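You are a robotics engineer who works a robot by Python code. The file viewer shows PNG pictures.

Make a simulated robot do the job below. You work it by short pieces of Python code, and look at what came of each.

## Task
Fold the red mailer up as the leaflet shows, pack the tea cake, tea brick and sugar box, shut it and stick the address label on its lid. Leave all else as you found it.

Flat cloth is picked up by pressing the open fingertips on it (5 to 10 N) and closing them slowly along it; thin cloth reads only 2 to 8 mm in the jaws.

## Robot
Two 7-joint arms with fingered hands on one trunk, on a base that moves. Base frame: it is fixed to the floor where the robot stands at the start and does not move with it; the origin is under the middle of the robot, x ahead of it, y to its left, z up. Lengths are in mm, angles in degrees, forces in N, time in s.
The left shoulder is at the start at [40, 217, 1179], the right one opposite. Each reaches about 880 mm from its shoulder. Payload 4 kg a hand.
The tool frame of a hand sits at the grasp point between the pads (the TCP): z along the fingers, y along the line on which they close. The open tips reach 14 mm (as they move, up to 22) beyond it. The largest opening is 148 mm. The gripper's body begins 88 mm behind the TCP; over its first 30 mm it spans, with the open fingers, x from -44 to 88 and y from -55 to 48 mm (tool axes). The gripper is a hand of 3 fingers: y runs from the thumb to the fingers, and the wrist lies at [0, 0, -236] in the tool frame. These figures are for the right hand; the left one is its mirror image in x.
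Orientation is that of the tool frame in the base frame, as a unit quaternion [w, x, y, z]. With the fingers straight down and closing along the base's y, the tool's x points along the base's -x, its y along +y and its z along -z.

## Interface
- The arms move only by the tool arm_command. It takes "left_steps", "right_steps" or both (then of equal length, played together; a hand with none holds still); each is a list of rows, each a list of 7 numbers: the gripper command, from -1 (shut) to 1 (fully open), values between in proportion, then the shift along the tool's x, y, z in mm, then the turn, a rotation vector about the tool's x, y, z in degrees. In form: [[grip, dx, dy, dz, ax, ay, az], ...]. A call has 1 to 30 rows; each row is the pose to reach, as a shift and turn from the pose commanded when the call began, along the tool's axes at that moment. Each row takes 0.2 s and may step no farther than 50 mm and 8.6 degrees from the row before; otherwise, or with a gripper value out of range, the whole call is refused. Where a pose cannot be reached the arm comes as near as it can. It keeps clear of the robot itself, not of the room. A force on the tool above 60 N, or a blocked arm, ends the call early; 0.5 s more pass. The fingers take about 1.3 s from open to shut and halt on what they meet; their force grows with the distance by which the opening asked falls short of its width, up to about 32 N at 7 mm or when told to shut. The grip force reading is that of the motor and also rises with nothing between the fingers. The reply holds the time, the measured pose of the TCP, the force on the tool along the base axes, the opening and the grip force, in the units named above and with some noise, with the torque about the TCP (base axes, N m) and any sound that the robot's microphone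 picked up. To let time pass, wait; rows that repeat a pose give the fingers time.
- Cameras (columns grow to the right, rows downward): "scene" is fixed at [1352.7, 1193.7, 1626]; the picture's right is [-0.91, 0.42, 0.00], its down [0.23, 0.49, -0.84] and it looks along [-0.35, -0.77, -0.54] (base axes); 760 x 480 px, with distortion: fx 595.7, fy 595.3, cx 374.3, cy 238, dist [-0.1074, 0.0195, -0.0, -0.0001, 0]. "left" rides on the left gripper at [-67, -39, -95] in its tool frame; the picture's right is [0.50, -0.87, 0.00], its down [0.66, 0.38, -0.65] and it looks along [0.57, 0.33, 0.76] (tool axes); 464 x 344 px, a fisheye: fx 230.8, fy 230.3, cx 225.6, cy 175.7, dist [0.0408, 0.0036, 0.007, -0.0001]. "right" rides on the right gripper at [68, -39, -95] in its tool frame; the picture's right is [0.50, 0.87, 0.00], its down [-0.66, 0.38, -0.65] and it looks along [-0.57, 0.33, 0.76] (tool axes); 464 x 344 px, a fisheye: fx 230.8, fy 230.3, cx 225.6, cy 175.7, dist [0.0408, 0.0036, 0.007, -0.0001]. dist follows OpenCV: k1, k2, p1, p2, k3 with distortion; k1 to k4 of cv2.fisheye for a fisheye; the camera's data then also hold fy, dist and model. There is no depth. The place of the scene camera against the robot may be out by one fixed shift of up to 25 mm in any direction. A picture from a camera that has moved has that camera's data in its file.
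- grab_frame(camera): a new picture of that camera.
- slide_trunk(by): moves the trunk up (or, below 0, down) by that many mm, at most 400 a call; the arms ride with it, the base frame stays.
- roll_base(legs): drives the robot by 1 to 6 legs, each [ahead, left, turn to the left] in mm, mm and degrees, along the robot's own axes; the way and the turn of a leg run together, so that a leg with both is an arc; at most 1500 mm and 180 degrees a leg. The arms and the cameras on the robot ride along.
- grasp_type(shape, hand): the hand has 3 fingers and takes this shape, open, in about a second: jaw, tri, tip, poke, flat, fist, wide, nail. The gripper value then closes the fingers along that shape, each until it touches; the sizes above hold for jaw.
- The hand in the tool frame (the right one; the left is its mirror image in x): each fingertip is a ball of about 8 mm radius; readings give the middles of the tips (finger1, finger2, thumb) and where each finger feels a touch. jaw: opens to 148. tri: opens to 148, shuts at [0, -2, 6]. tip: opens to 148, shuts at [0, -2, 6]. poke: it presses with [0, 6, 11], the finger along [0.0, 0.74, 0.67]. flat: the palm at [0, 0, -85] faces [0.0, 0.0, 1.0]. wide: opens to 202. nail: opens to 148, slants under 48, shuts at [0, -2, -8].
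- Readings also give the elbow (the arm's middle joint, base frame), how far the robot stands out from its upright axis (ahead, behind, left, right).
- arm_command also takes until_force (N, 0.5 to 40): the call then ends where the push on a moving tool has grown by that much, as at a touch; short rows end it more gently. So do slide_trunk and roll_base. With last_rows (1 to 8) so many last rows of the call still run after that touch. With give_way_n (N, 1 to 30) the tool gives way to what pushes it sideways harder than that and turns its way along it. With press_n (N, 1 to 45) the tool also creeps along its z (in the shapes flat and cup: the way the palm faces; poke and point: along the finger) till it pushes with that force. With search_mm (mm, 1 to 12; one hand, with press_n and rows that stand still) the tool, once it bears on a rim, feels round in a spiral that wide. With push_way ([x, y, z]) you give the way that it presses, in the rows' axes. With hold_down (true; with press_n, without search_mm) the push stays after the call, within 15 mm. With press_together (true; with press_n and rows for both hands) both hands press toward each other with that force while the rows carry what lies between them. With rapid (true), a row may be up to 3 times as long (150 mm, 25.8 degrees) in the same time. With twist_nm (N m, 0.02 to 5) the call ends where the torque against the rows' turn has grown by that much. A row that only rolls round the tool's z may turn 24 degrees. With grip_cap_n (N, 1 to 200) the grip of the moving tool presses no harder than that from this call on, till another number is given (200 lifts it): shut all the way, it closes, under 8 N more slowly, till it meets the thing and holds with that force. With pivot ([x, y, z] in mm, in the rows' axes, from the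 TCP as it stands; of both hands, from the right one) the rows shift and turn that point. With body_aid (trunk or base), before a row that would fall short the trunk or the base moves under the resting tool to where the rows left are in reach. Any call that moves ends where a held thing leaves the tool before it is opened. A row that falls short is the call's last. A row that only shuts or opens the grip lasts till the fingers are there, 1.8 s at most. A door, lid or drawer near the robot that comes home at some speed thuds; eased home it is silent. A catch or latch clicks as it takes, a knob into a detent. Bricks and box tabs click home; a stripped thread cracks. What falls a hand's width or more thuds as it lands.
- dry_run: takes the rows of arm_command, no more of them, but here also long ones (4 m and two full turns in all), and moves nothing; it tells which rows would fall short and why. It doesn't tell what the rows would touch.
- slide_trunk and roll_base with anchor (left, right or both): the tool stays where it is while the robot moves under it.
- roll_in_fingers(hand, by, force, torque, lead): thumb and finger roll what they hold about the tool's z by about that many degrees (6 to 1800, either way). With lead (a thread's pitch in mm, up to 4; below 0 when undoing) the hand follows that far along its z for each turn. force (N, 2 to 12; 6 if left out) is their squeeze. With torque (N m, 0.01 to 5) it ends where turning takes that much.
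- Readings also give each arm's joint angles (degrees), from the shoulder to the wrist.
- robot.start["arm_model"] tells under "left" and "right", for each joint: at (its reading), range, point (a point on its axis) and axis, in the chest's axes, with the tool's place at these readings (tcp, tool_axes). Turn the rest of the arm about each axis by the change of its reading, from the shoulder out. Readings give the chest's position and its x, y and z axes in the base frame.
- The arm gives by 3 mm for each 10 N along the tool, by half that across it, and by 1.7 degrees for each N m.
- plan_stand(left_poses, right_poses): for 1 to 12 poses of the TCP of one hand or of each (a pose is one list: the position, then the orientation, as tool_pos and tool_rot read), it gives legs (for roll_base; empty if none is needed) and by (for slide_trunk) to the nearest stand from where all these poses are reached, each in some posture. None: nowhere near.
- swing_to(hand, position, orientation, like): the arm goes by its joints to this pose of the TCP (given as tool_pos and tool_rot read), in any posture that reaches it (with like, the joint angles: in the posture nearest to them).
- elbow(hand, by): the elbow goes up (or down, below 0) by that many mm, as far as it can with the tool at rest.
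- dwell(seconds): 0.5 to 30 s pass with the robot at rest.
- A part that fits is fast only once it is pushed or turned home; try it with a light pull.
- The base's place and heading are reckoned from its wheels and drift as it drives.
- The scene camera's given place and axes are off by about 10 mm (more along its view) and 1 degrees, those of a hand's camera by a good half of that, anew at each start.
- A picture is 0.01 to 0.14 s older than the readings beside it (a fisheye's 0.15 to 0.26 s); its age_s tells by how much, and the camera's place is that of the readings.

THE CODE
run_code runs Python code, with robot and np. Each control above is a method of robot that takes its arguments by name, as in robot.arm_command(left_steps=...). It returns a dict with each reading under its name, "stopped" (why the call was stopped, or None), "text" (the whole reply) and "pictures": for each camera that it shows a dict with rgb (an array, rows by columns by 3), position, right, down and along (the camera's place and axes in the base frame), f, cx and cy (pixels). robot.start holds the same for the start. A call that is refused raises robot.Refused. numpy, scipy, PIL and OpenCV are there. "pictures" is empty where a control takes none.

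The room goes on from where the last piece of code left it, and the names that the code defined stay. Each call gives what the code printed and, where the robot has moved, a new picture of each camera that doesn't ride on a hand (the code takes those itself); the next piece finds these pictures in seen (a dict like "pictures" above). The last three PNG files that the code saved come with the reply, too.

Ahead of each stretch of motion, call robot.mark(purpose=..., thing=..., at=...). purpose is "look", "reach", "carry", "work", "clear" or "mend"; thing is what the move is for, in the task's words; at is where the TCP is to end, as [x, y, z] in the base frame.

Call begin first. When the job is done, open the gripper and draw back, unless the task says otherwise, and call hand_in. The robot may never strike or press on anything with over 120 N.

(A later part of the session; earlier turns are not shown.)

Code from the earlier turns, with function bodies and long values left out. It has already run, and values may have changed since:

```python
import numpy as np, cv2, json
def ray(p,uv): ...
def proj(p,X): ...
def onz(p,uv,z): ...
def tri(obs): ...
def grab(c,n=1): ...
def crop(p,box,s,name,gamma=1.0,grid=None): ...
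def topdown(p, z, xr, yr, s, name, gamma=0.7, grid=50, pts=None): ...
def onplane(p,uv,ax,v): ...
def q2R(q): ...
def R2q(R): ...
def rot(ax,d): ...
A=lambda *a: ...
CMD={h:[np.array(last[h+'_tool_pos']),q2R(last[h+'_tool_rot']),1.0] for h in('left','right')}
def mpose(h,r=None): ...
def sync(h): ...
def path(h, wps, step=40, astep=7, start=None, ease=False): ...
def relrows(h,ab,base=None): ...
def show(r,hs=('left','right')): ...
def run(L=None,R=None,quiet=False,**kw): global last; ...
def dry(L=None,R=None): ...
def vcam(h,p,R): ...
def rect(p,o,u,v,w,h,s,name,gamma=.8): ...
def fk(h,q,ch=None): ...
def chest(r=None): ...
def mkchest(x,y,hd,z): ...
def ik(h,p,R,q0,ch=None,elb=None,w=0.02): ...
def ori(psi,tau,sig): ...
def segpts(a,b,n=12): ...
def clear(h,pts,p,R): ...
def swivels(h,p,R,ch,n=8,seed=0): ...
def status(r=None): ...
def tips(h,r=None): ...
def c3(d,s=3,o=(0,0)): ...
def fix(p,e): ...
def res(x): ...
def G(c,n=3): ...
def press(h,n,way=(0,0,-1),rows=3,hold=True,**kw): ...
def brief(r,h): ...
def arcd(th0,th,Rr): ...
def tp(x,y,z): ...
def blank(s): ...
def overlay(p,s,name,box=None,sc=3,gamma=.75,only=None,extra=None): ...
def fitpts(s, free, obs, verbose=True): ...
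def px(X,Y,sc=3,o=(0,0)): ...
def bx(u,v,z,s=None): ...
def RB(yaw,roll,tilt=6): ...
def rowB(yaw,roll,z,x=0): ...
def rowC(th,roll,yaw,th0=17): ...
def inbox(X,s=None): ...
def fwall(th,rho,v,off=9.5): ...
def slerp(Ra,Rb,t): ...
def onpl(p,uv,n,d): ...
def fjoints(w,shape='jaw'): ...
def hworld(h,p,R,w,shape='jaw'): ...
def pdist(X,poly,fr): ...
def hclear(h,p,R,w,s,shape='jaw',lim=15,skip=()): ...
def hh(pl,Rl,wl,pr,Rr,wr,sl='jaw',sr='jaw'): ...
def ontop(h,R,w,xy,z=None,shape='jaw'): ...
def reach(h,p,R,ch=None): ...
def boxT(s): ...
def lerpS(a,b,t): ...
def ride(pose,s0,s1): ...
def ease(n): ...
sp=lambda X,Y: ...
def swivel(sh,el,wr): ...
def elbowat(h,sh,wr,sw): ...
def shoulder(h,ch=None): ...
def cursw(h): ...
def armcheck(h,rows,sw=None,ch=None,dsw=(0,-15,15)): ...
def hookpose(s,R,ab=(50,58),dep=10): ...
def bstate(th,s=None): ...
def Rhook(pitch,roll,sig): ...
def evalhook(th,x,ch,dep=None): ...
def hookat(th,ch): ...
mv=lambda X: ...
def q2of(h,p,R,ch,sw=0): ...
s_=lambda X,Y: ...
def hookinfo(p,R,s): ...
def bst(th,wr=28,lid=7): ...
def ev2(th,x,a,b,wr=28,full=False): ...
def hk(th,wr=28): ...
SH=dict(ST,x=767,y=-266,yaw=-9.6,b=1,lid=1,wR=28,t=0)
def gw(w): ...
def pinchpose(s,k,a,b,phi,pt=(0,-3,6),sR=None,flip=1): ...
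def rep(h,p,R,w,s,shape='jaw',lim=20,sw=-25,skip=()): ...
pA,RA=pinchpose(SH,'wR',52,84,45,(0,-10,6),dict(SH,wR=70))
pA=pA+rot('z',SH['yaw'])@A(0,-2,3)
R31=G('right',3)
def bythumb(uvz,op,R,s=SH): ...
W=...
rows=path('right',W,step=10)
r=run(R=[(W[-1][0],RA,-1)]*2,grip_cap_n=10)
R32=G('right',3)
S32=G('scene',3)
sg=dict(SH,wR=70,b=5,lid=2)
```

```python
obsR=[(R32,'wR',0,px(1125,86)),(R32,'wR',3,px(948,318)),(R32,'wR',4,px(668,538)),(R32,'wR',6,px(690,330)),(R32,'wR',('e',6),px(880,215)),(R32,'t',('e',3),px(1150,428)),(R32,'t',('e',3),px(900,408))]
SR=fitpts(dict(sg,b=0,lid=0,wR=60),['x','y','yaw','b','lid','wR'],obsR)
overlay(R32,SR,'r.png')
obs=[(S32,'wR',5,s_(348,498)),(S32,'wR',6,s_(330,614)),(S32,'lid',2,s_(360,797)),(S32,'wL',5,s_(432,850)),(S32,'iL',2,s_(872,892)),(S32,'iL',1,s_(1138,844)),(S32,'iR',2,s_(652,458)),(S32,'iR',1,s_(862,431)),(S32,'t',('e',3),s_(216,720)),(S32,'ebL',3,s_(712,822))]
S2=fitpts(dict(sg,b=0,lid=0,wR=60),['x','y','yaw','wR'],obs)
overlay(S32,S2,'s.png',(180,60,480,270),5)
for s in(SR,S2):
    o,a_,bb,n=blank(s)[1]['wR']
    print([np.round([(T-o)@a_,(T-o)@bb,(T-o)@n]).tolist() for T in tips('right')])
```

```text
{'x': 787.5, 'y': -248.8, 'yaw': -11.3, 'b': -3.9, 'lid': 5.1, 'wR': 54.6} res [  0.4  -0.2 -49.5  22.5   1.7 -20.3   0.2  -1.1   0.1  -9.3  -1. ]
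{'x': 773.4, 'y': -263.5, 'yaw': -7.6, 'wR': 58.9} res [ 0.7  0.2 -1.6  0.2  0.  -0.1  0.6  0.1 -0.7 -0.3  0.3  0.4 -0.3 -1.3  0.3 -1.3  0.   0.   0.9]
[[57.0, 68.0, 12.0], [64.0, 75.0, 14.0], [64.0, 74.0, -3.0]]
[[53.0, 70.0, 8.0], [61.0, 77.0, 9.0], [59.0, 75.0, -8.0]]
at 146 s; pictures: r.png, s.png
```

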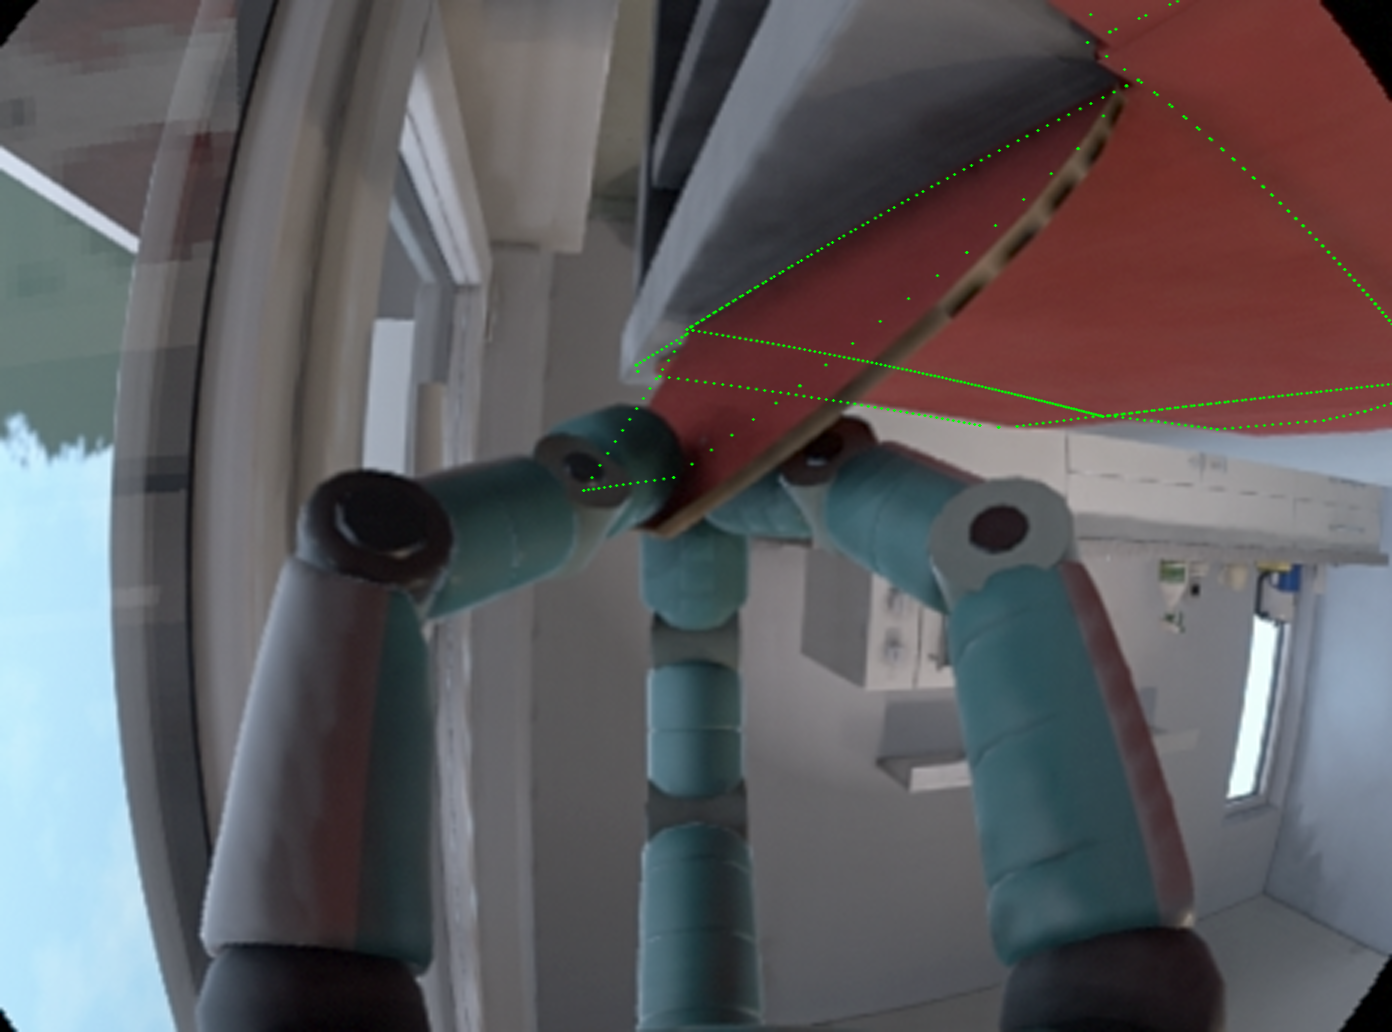

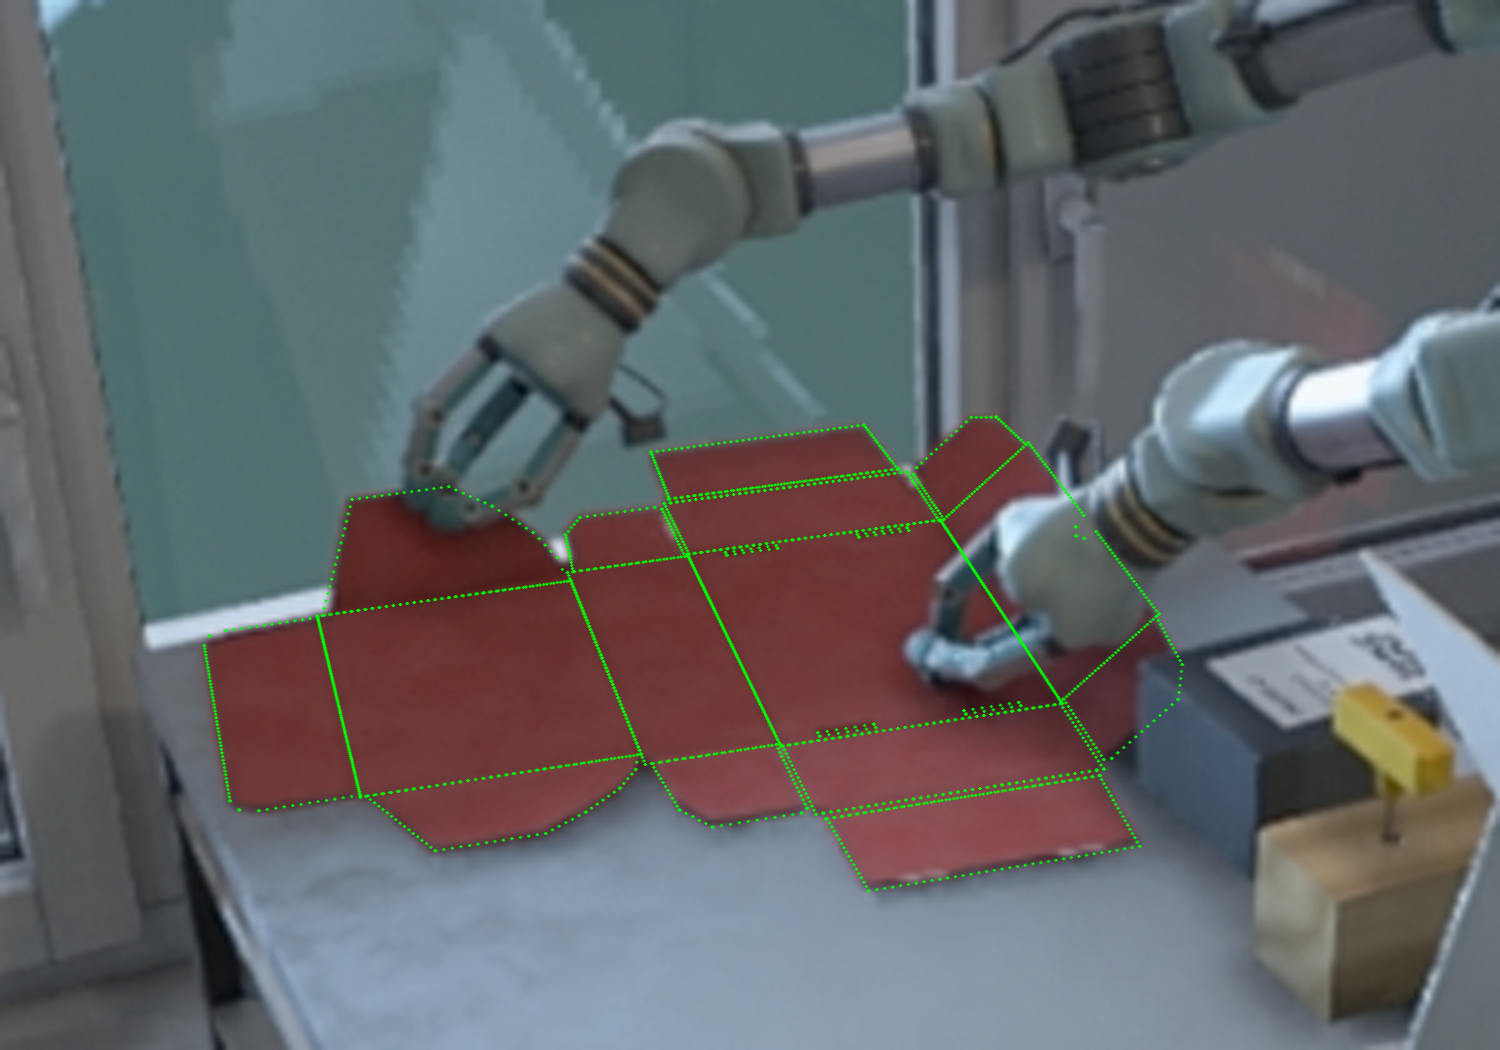

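```python
obsR[1]=(R32,'wR',2,px(948,318))
SR=fitpts(S2,['x','y','wR'],obsR[:1]+obsR[2:]);overlay(R32,SR,'r0.png')
o,a_,bb,n=blank(SR)[1]['wR'];print([np.round([(T-o)@a_,(T-o)@bb,(T-o)@n]).tolist() for T in tips('right')])
SH=dict(S2,x=772.5,y=-264.5,b=0,lid=0,wR=60,t=0)
pB,RB_=pinchpose(SH,'wR',38,90,43,(0,-3.5,4),dict(SH,wR=66));rep('right',pB,RB_,14,SH,lim=25)
robot.mark(purpose='mend',thing='lid wing of the red mailer',at=pB.round().tolist())
r=run(R=[(CMD['right'][0],RA,gw(22))]+path('right',[(pB,RB_,gw(22))],step=8,start=(CMD['right'][0],RA,gw(22))))
r=run(R=[(pB,RB_,-1)]*2,grip_cap_n=12)
print(r['right_fingertips'],r['right_wrist_torque'])
R33=G('right',3);overlay(R33,SH,'r.png')
```

```text
{'x': 773.3, 'y': -265.0, 'wR': 58.8} res [-1.6 -2.4  1.  -7.2  2.9  0.  -0.1 -6.9  0.5]
[[52.0, 70.0, 9.0], [60.0, 77.0, 10.0], [58.0, 75.0, -6.0]]
[ 997. -423.  838.] wr [ 817. -464.  986.] el [ 558. -380. 1047.] reach 630 ymin -516 tab 20 {'ebR': (17, 'cam'), 'lid': (19, 'tip0'), 'wR': (1, 'tip0')}
t 149.1 stopped: None
  right [ 996.9 -421.9  837.6] err [ 0.3  0.6 -0.9] aerr 0.5 F [-0.6, -1.3, -0.5] w 19.9 gf 0.1 elb [552.9, -380.6, 1039.5] q [44, 50, -28, 39, -104, 45, 65]
  extra {'left_still pressing with': 28, 'left_touch': [[-4.3, -11.7, 7.1], None, None], 'right_touch': [None, None, [-2.1, -9.9, 3.2]], "right joints allow a turn about the tool's z of": [110.0, -240.0], 'stops so far': 2}
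t 150.4 stopped: None
  right [ 997.1 -420.3  837.6] err [ 0.5  2.2 -0.9] aerr 0.5 F [-0.7, -0.3, -0.3] w 7.6 gf 11.9 elb [552.9, -379.0, 1038.3] q [44, 50, -28, 39, -104, 45, 65]
  extra {'left_mean force': [-2.14, 5.08, 26.83], 'left_still pressing with': 28, 'left_touch': [[-4.7, -12.4, 6.7], None, None], 'right_mean force': [0.13, -0.03, 0.11], 'right_touch': [None, None, [-2.2, -13.0, 4.2]], "right joints allow a turn about the tool's z of": [110.0, -240.0], 'stops so far': 2}
[[7.7, 3.4, 5.7], [-5.5, 2.7, 5.8], [-0.9, -19.1, 6.0]] [0.06, -0.03, 0.01]
at 152 s; pictures: scene, r0.png, r.png
```

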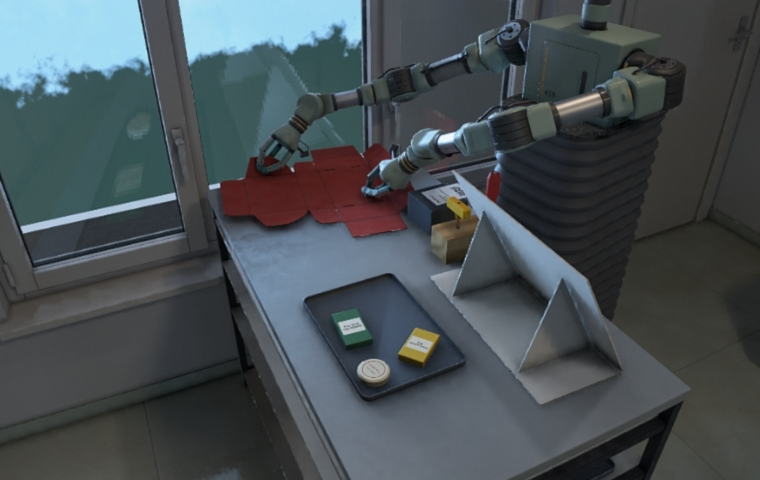

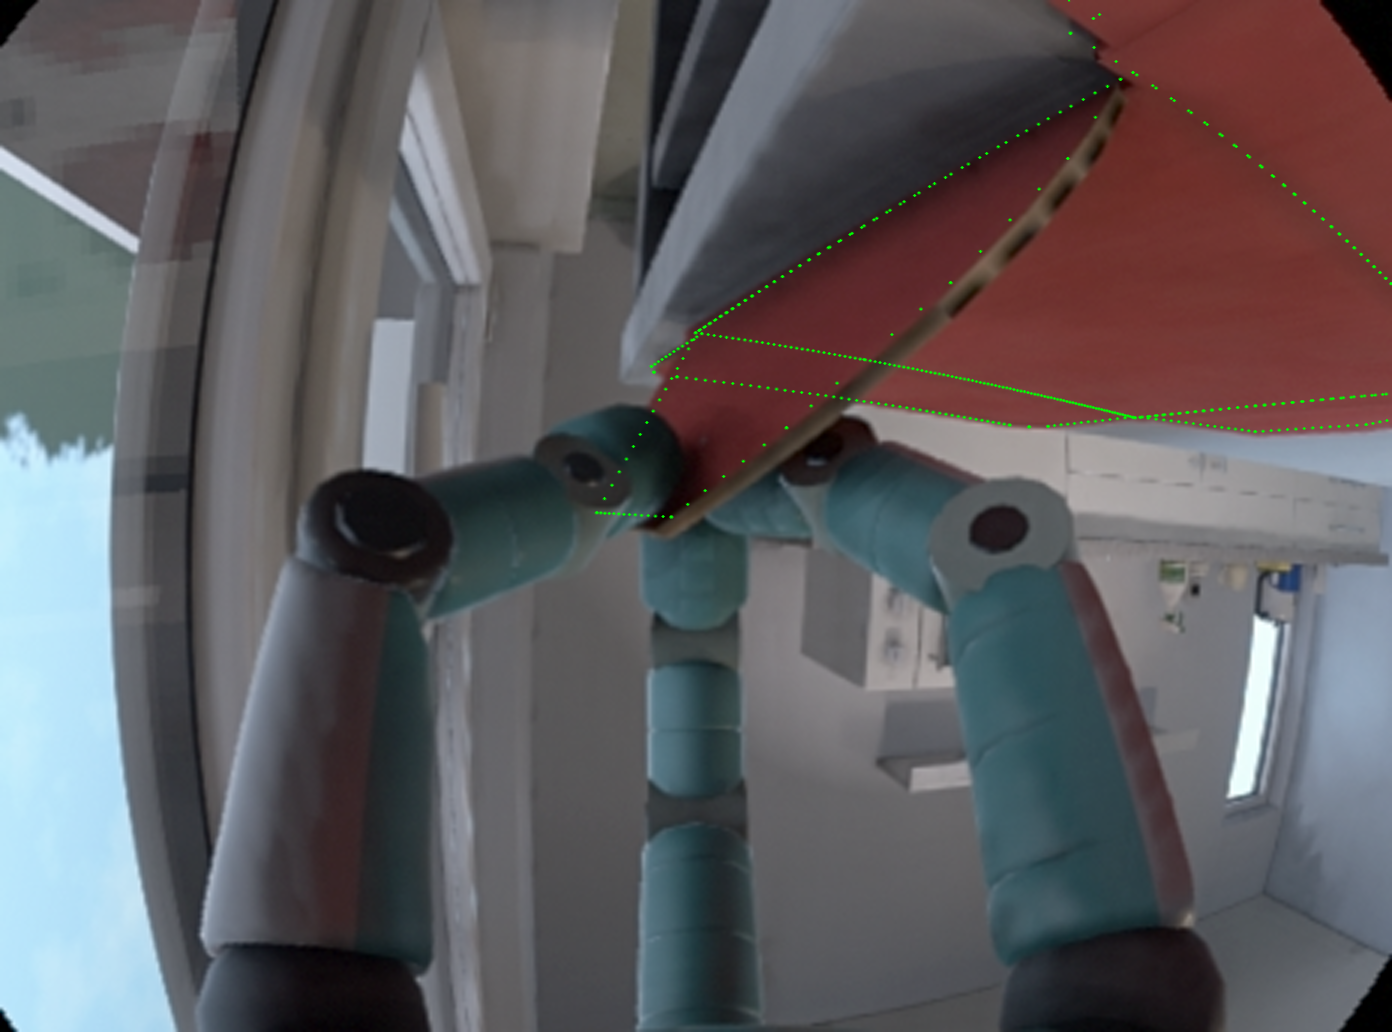

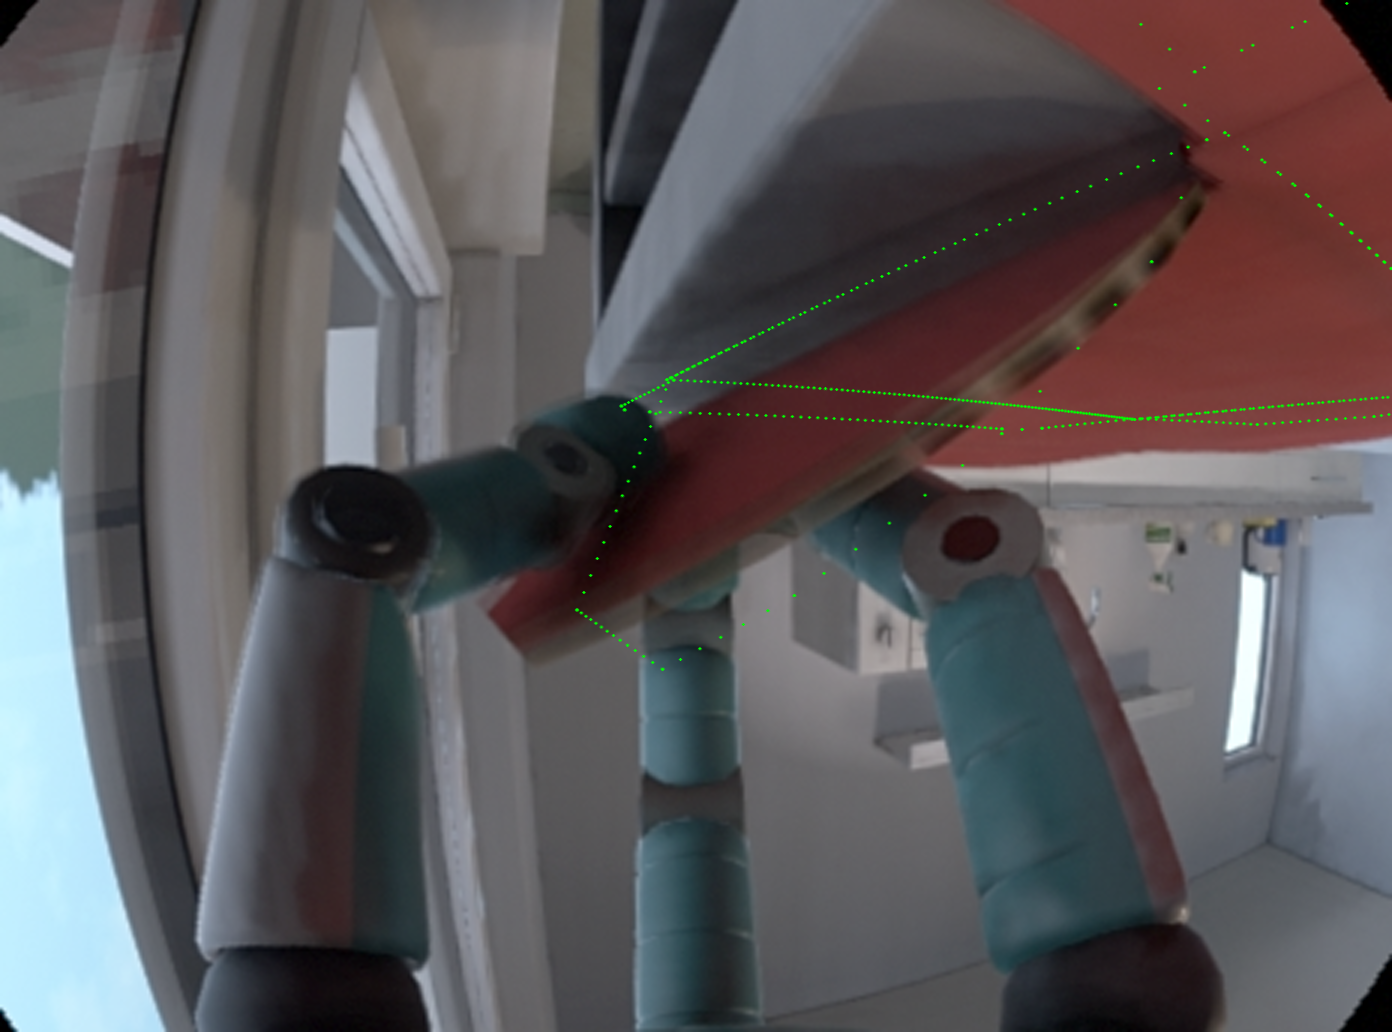

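```python
r=robot.grab_frame(camera='right');print(r['text'][:1500])
R33=G('right',3);S33=G('scene',3);crop(R33,(0,0,464,344),3,'r.png',.75);overlay(S33,SH,'s.png',(180,60,480,270),5)
```

```text
taken
at 157 s; pictures: r.png, s.png
```

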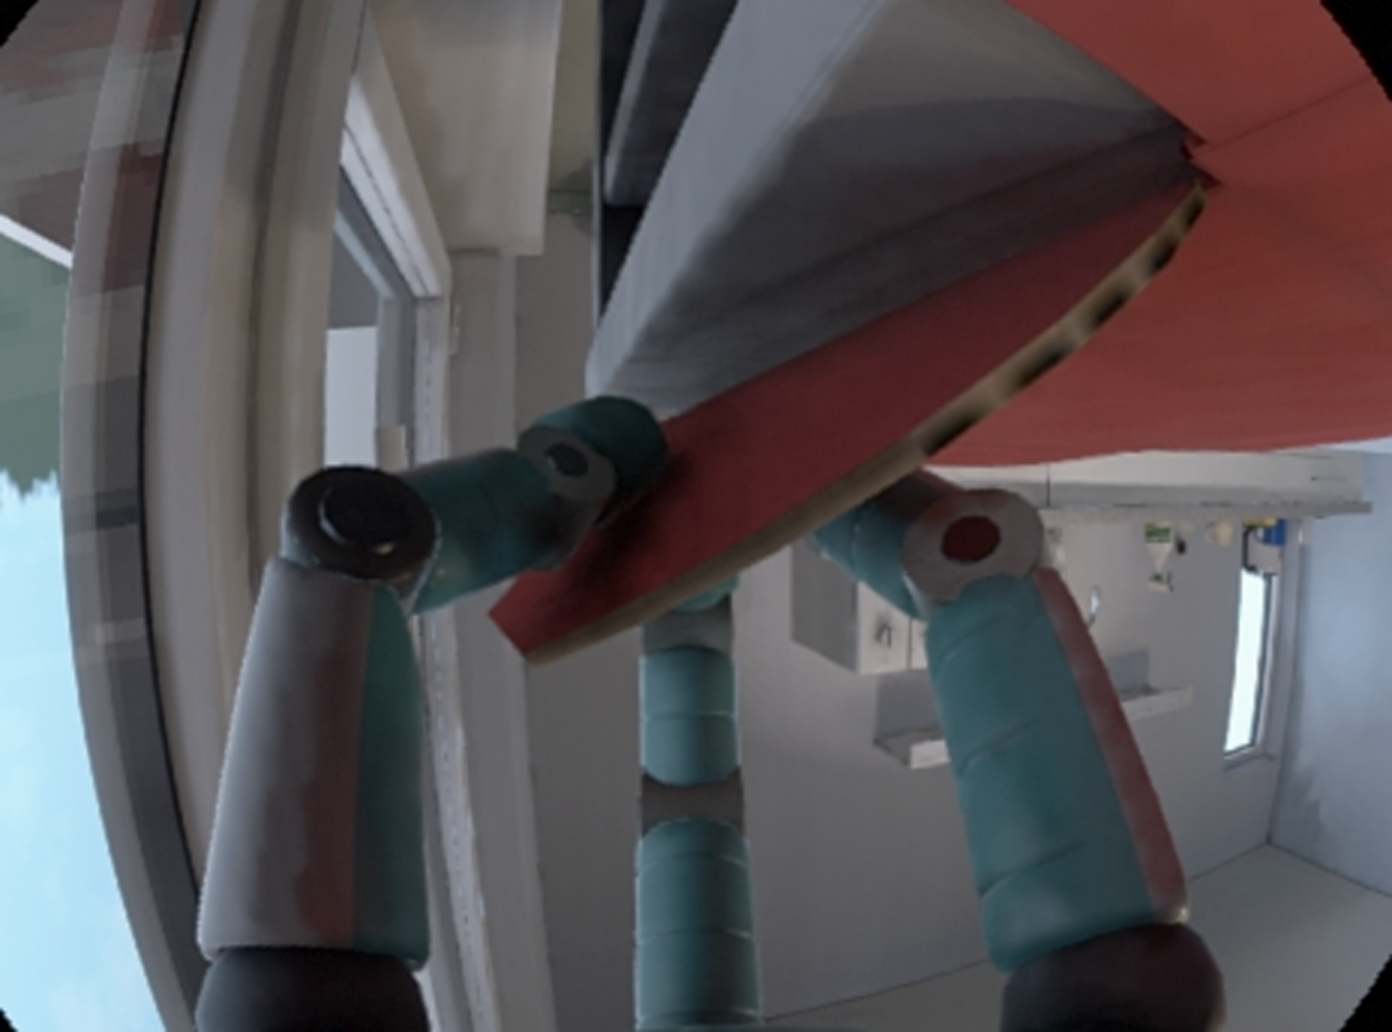

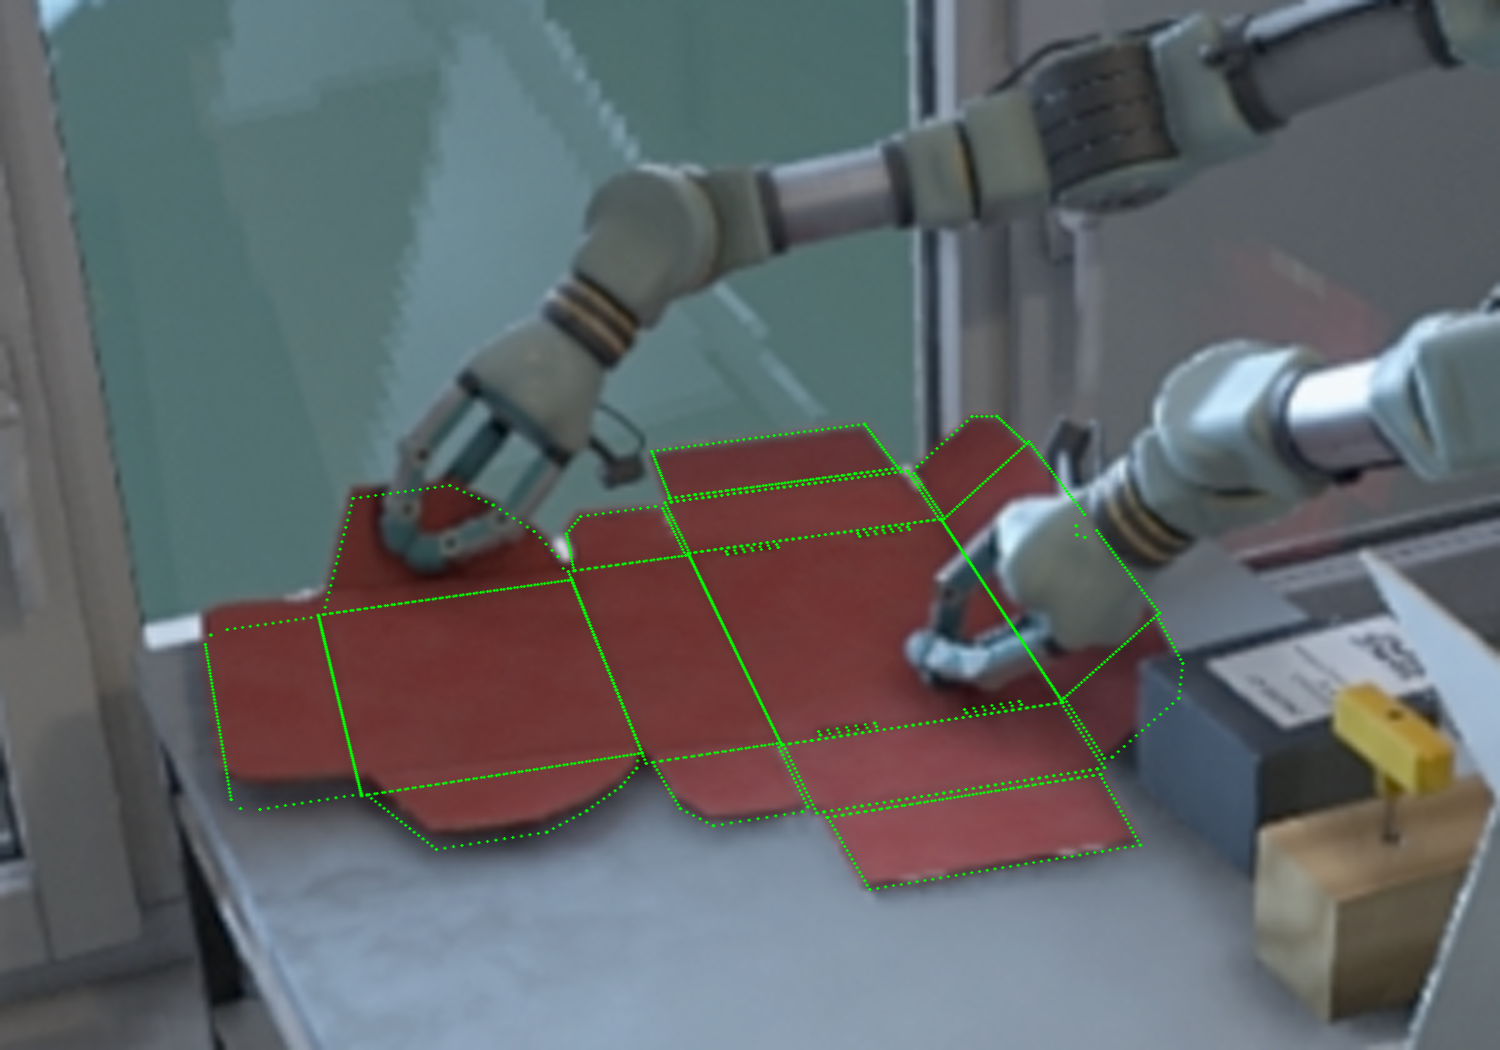

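```python
obsR=[(R33,'wR',0,px(1205,183)),(R33,'wR',5,px(489,614)),(R33,'wR',4,px(533,662)),(R33,'wR',('e',6),px(900,305)),(R33,'wR',('e',6),px(700,410)),(R33,'t',('e',3),px(1100,461)),(R33,'lid',0,px(1224,181))]
SR=fitpts(dict(SH,b=3,lid=1,wR=48),['x','y','b','lid','wR'],obsR)
overlay(R33,SR,'r.png')
o,a_,bb,n=blank(SR)[1]['wR'];print([np.round([(T-o)@a_,(T-o)@bb,(T-o)@n]).tolist() for T in tips('right')])
p,R=mpose('right');print(np.round(np.array([a_,bb,n])@R,2))
```

```text
{'x': 771.7, 'y': -268.1, 'b': 4.6, 'lid': -2.1, 'wR': 43.3} res [-0.1  0.6  1.2 -0.2 -0.5  0.1 -1.9  2.2 -0.7 -0.  -1.2]
[[16.0, 88.0, 10.0], [25.0, 97.0, 13.0], [30.0, 94.0, -9.0]]
[[-0.7 -0.4 -0.7]
 [-0.7  0.   0.7]
 [-0.3  0.9 -0.3]]
at 157 s; pictures: r.png
```

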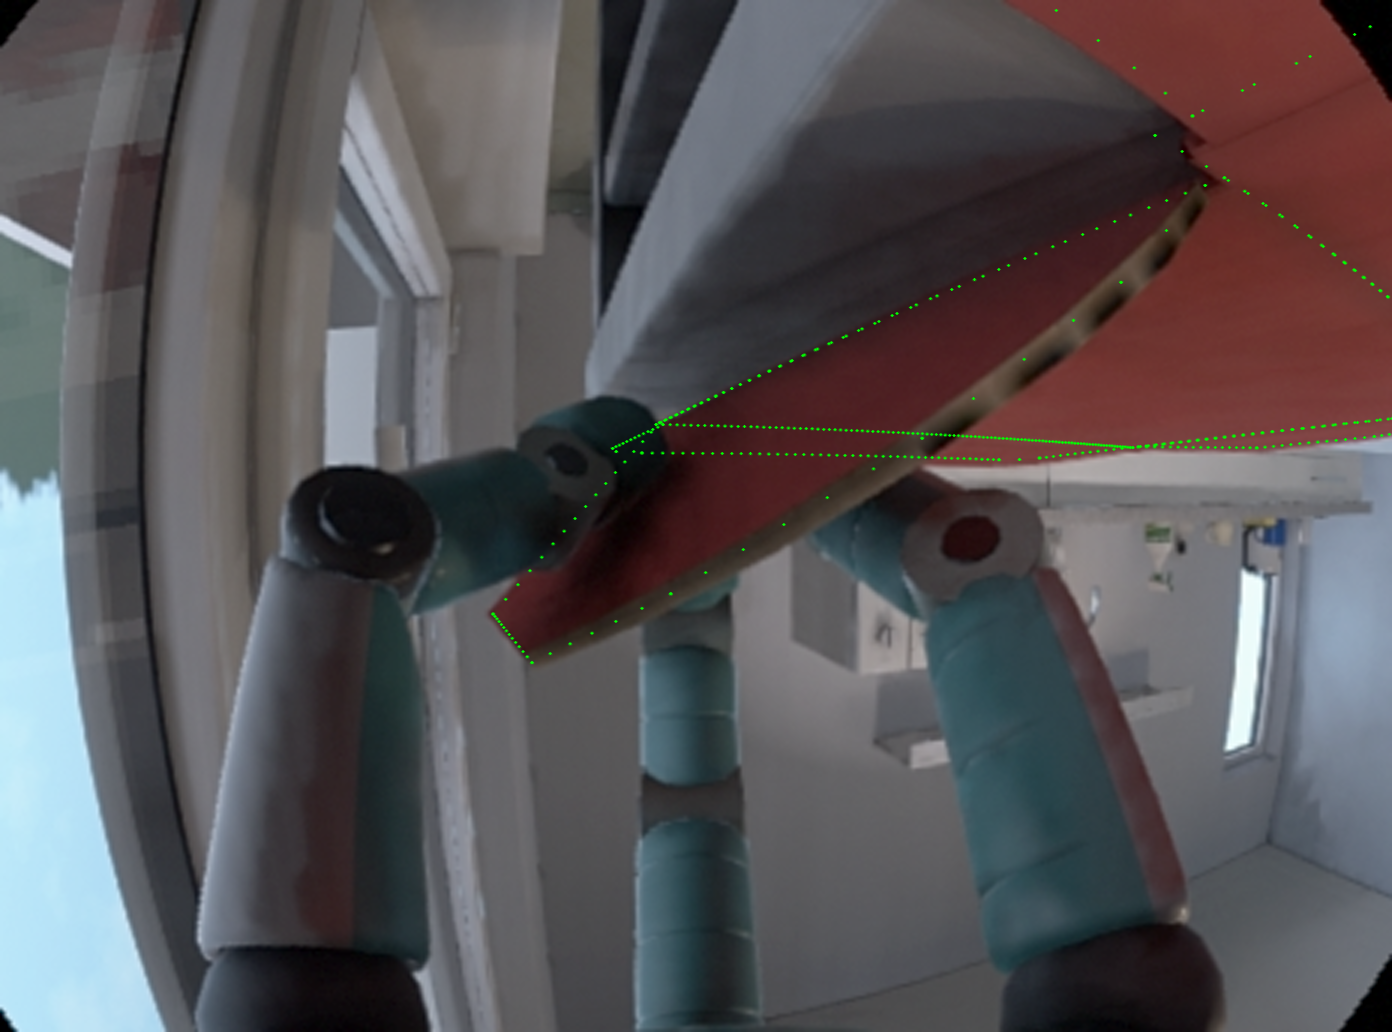

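```python
SH=dict(SR);THP=A(-.9,-19.1,6)
def arcp(th,a=30,b=94,lid=None,pit=None):
    f=np.clip((th-4.6)/14,0,1);lid=-2.1+6.5*f if lid is None else lid
    s=dict(SH,b=th,lid=lid,wR=43.3+9*f)
    pit=np.interp(th,[4.6,20,45,70,90,110,128],[49.5,60,72,81,86,87,82]) if pit is None else pit
    phi=90-pit+th+lid
    _,R=pinchpose(s,'wR',a,b,phi,sR=dict(s,wR=66))
    o,a_,b_,n=blank(s)[1]['wR'];return o+a_*a+b_*b-n*9-R@THP,R,s
for th in(4.6,20,45,70,90,110,120,128):
    p_,R_,s=arcp(th);rep('right',p_,R_,8,s,lim=25,skip=('wR',))
print(CMD['right'][0])
off=CMD['right'][0]-arcp(4.6)[0];print(off)
ths=[6,8,10.5,13,16,19,22,26,30,34,38,42,46,50]
rows=[(arcp(t)[0]+off*max(0,1-(t-4.6)/25),arcp(t)[1],-1) for t in ths]
robot.mark(purpose='work',thing='back wall of the red mailer',at=rows[-1][0].round().tolist())
r=run(R=rows[:7]);print(r['right_fingertips'],r['right_wrist_torque'])
Rm=G('right',1);overlay(Rm,arcp(22)[2],'r0.png')
```

```text
[ 997. -420.  837.] wr [ 811. -461.  976.] el [ 551. -383. 1039.] reach 627 ymin -513 tab 20 {'ebR': (7, 'cam'), 'lid': (9, 'tip0')}
[ 975. -415.  892.] wr [ 769. -466.  995.] el [ 495. -423. 1026.] reach 589 ymin -518 tab 73 {'lid': (14, 'tip0')}
[ 924. -409.  944.] wr [ 704. -469. 1005.] el [ 425. -450. 1011.] reach 538 ymin -520 tab 116 {'lid': (16, 'tip0')}
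[ 856. -400.  970.] wr [ 632. -466. 1002.] el [ 353. -458.  994.] reach 487 ymin -518 tab 132 {'lid': (19, 'tip0')}
[ 798. -392.  968.] wr [ 572. -458.  987.] el [ 293. -449.  976.] reach 451 ymin -509 tab 124 {'lid': (19, 'tip1')}
[ 743. -385.  947.] wr [ 515. -440.  967.] el [ 236. -425.  958.] reach 418 ymin -492 tab 101 {'lid': (16, 'tip1')}
[ 719. -381.  930.] wr [ 490. -424.  963.] el [ 211. -411.  952.] reach 398 ymin -476 tab 85 {'lid': (15, 'tip1')}
[ 703. -379.  913.] wr [ 473. -410.  955.] el [ 194. -398.  945.] reach 385 ymin -470 tab 70 {'lid': (14, 'tip1')}
[ 996.6 -422.5  838.5]
[-0.4 -2.2  1.5]
t 159.2 stopped: None
  right [ 971.3 -412.7  896.6] err [-0.2  2.8 -1. ] aerr 0.2 F [0.6, 0.0, -2.2] w 8.8 gf 12.1 elb [486.3, -426.0, 1026.5] q [26, 58, -16, 63, -96, 33, 67]
  extra {'left_still pressing with': 28, 'left_touch': [[-5.2, -11.7, 7.1], None, None], 'right_touch': [None, None, [-1.5, -8.7, 3.9]], "right joints allow a turn about the tool's z of": [140.0, -230.0], 'stops so far': 2}
[[4.4, 1.6, 5.6], [-5.3, -0.2, 4.9], [-0.1, -14.3, 4.3]] [0.05, -0.02, 0.03]
at 160 s; pictures: scene, r0.png
```

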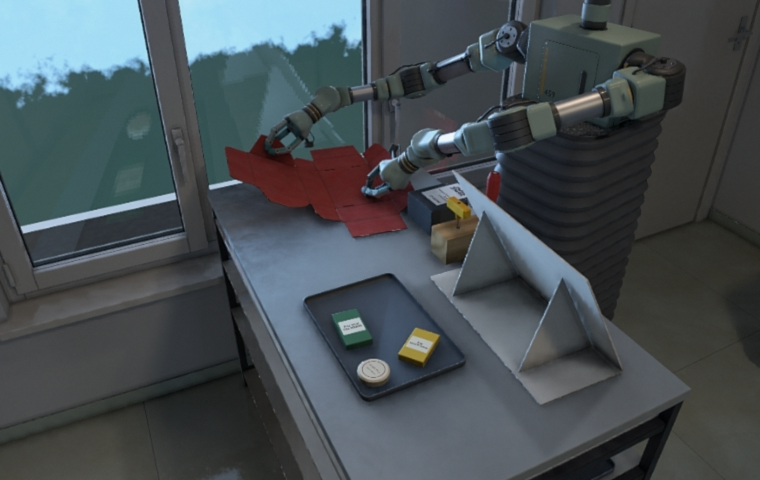

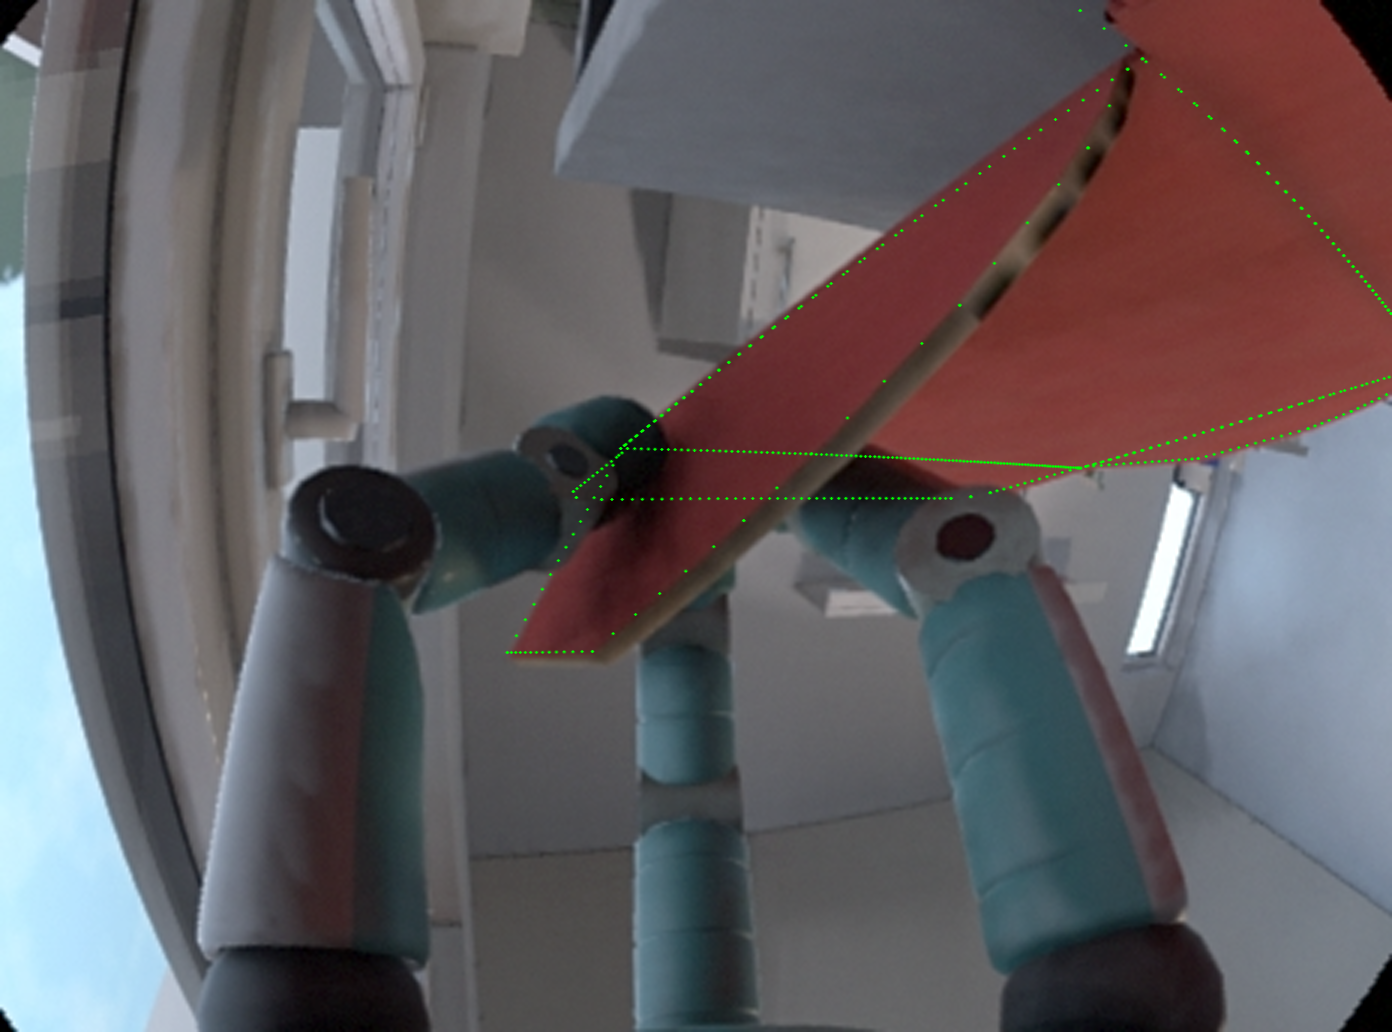

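```python
rows=[(arcp(t)[0]+off*max(0,1-(t-4.6)/25),arcp(t)[1],-1) for t in np.arange(26,81,4.5)]
robot.mark(purpose='work',thing='back wall of the red mailer',at=rows[-1][0].round().tolist())
r=run(R=rows);print(r['right_fingertips'],r['right_wrist_torque']);status()
R34=G('right',1);S34=G('scene',3);overlay(R34,arcp(80)[2],'r.png');overlay(S34,arcp(80)[2],'s.png',(220,30,520,250),5)
```

```text
t 163.5 stopped: None
  right [ 826.4 -394.4  971.9] err [-0.5  1.6  0. ] aerr 0.4 F [0.7, -2.1, 1.8] w 8.8 gf 12.2 elb [323.9, -451.4, 982.5] q [-20, 52, 27, 99, -82, 22, 38]
  extra {'left_still pressing with': 28, 'left_touch': [[-5.2, -11.4, 6.8], None, None], 'right_touch': [None, None, [0.2, -8.7, 3.5]], "right joints allow a turn about the tool's z of": [270.0, -210.0], 'stops so far': 2}
[[4.4, 1.6, 5.6], [-5.3, -0.2, 4.9], [-0.1, -14.3, 4.3]] [-0.01, -0.07, 0.06]
left {'sd': 37, 'T': 93, 'leaf': 104, 'disp': 25, 'ymin': -217}
right {'sd': 403, 'T': 466, 'leaf': 519, 'disp': 349, 'ymin': -524}
at 165 s; pictures: scene, r.png, s.png
```

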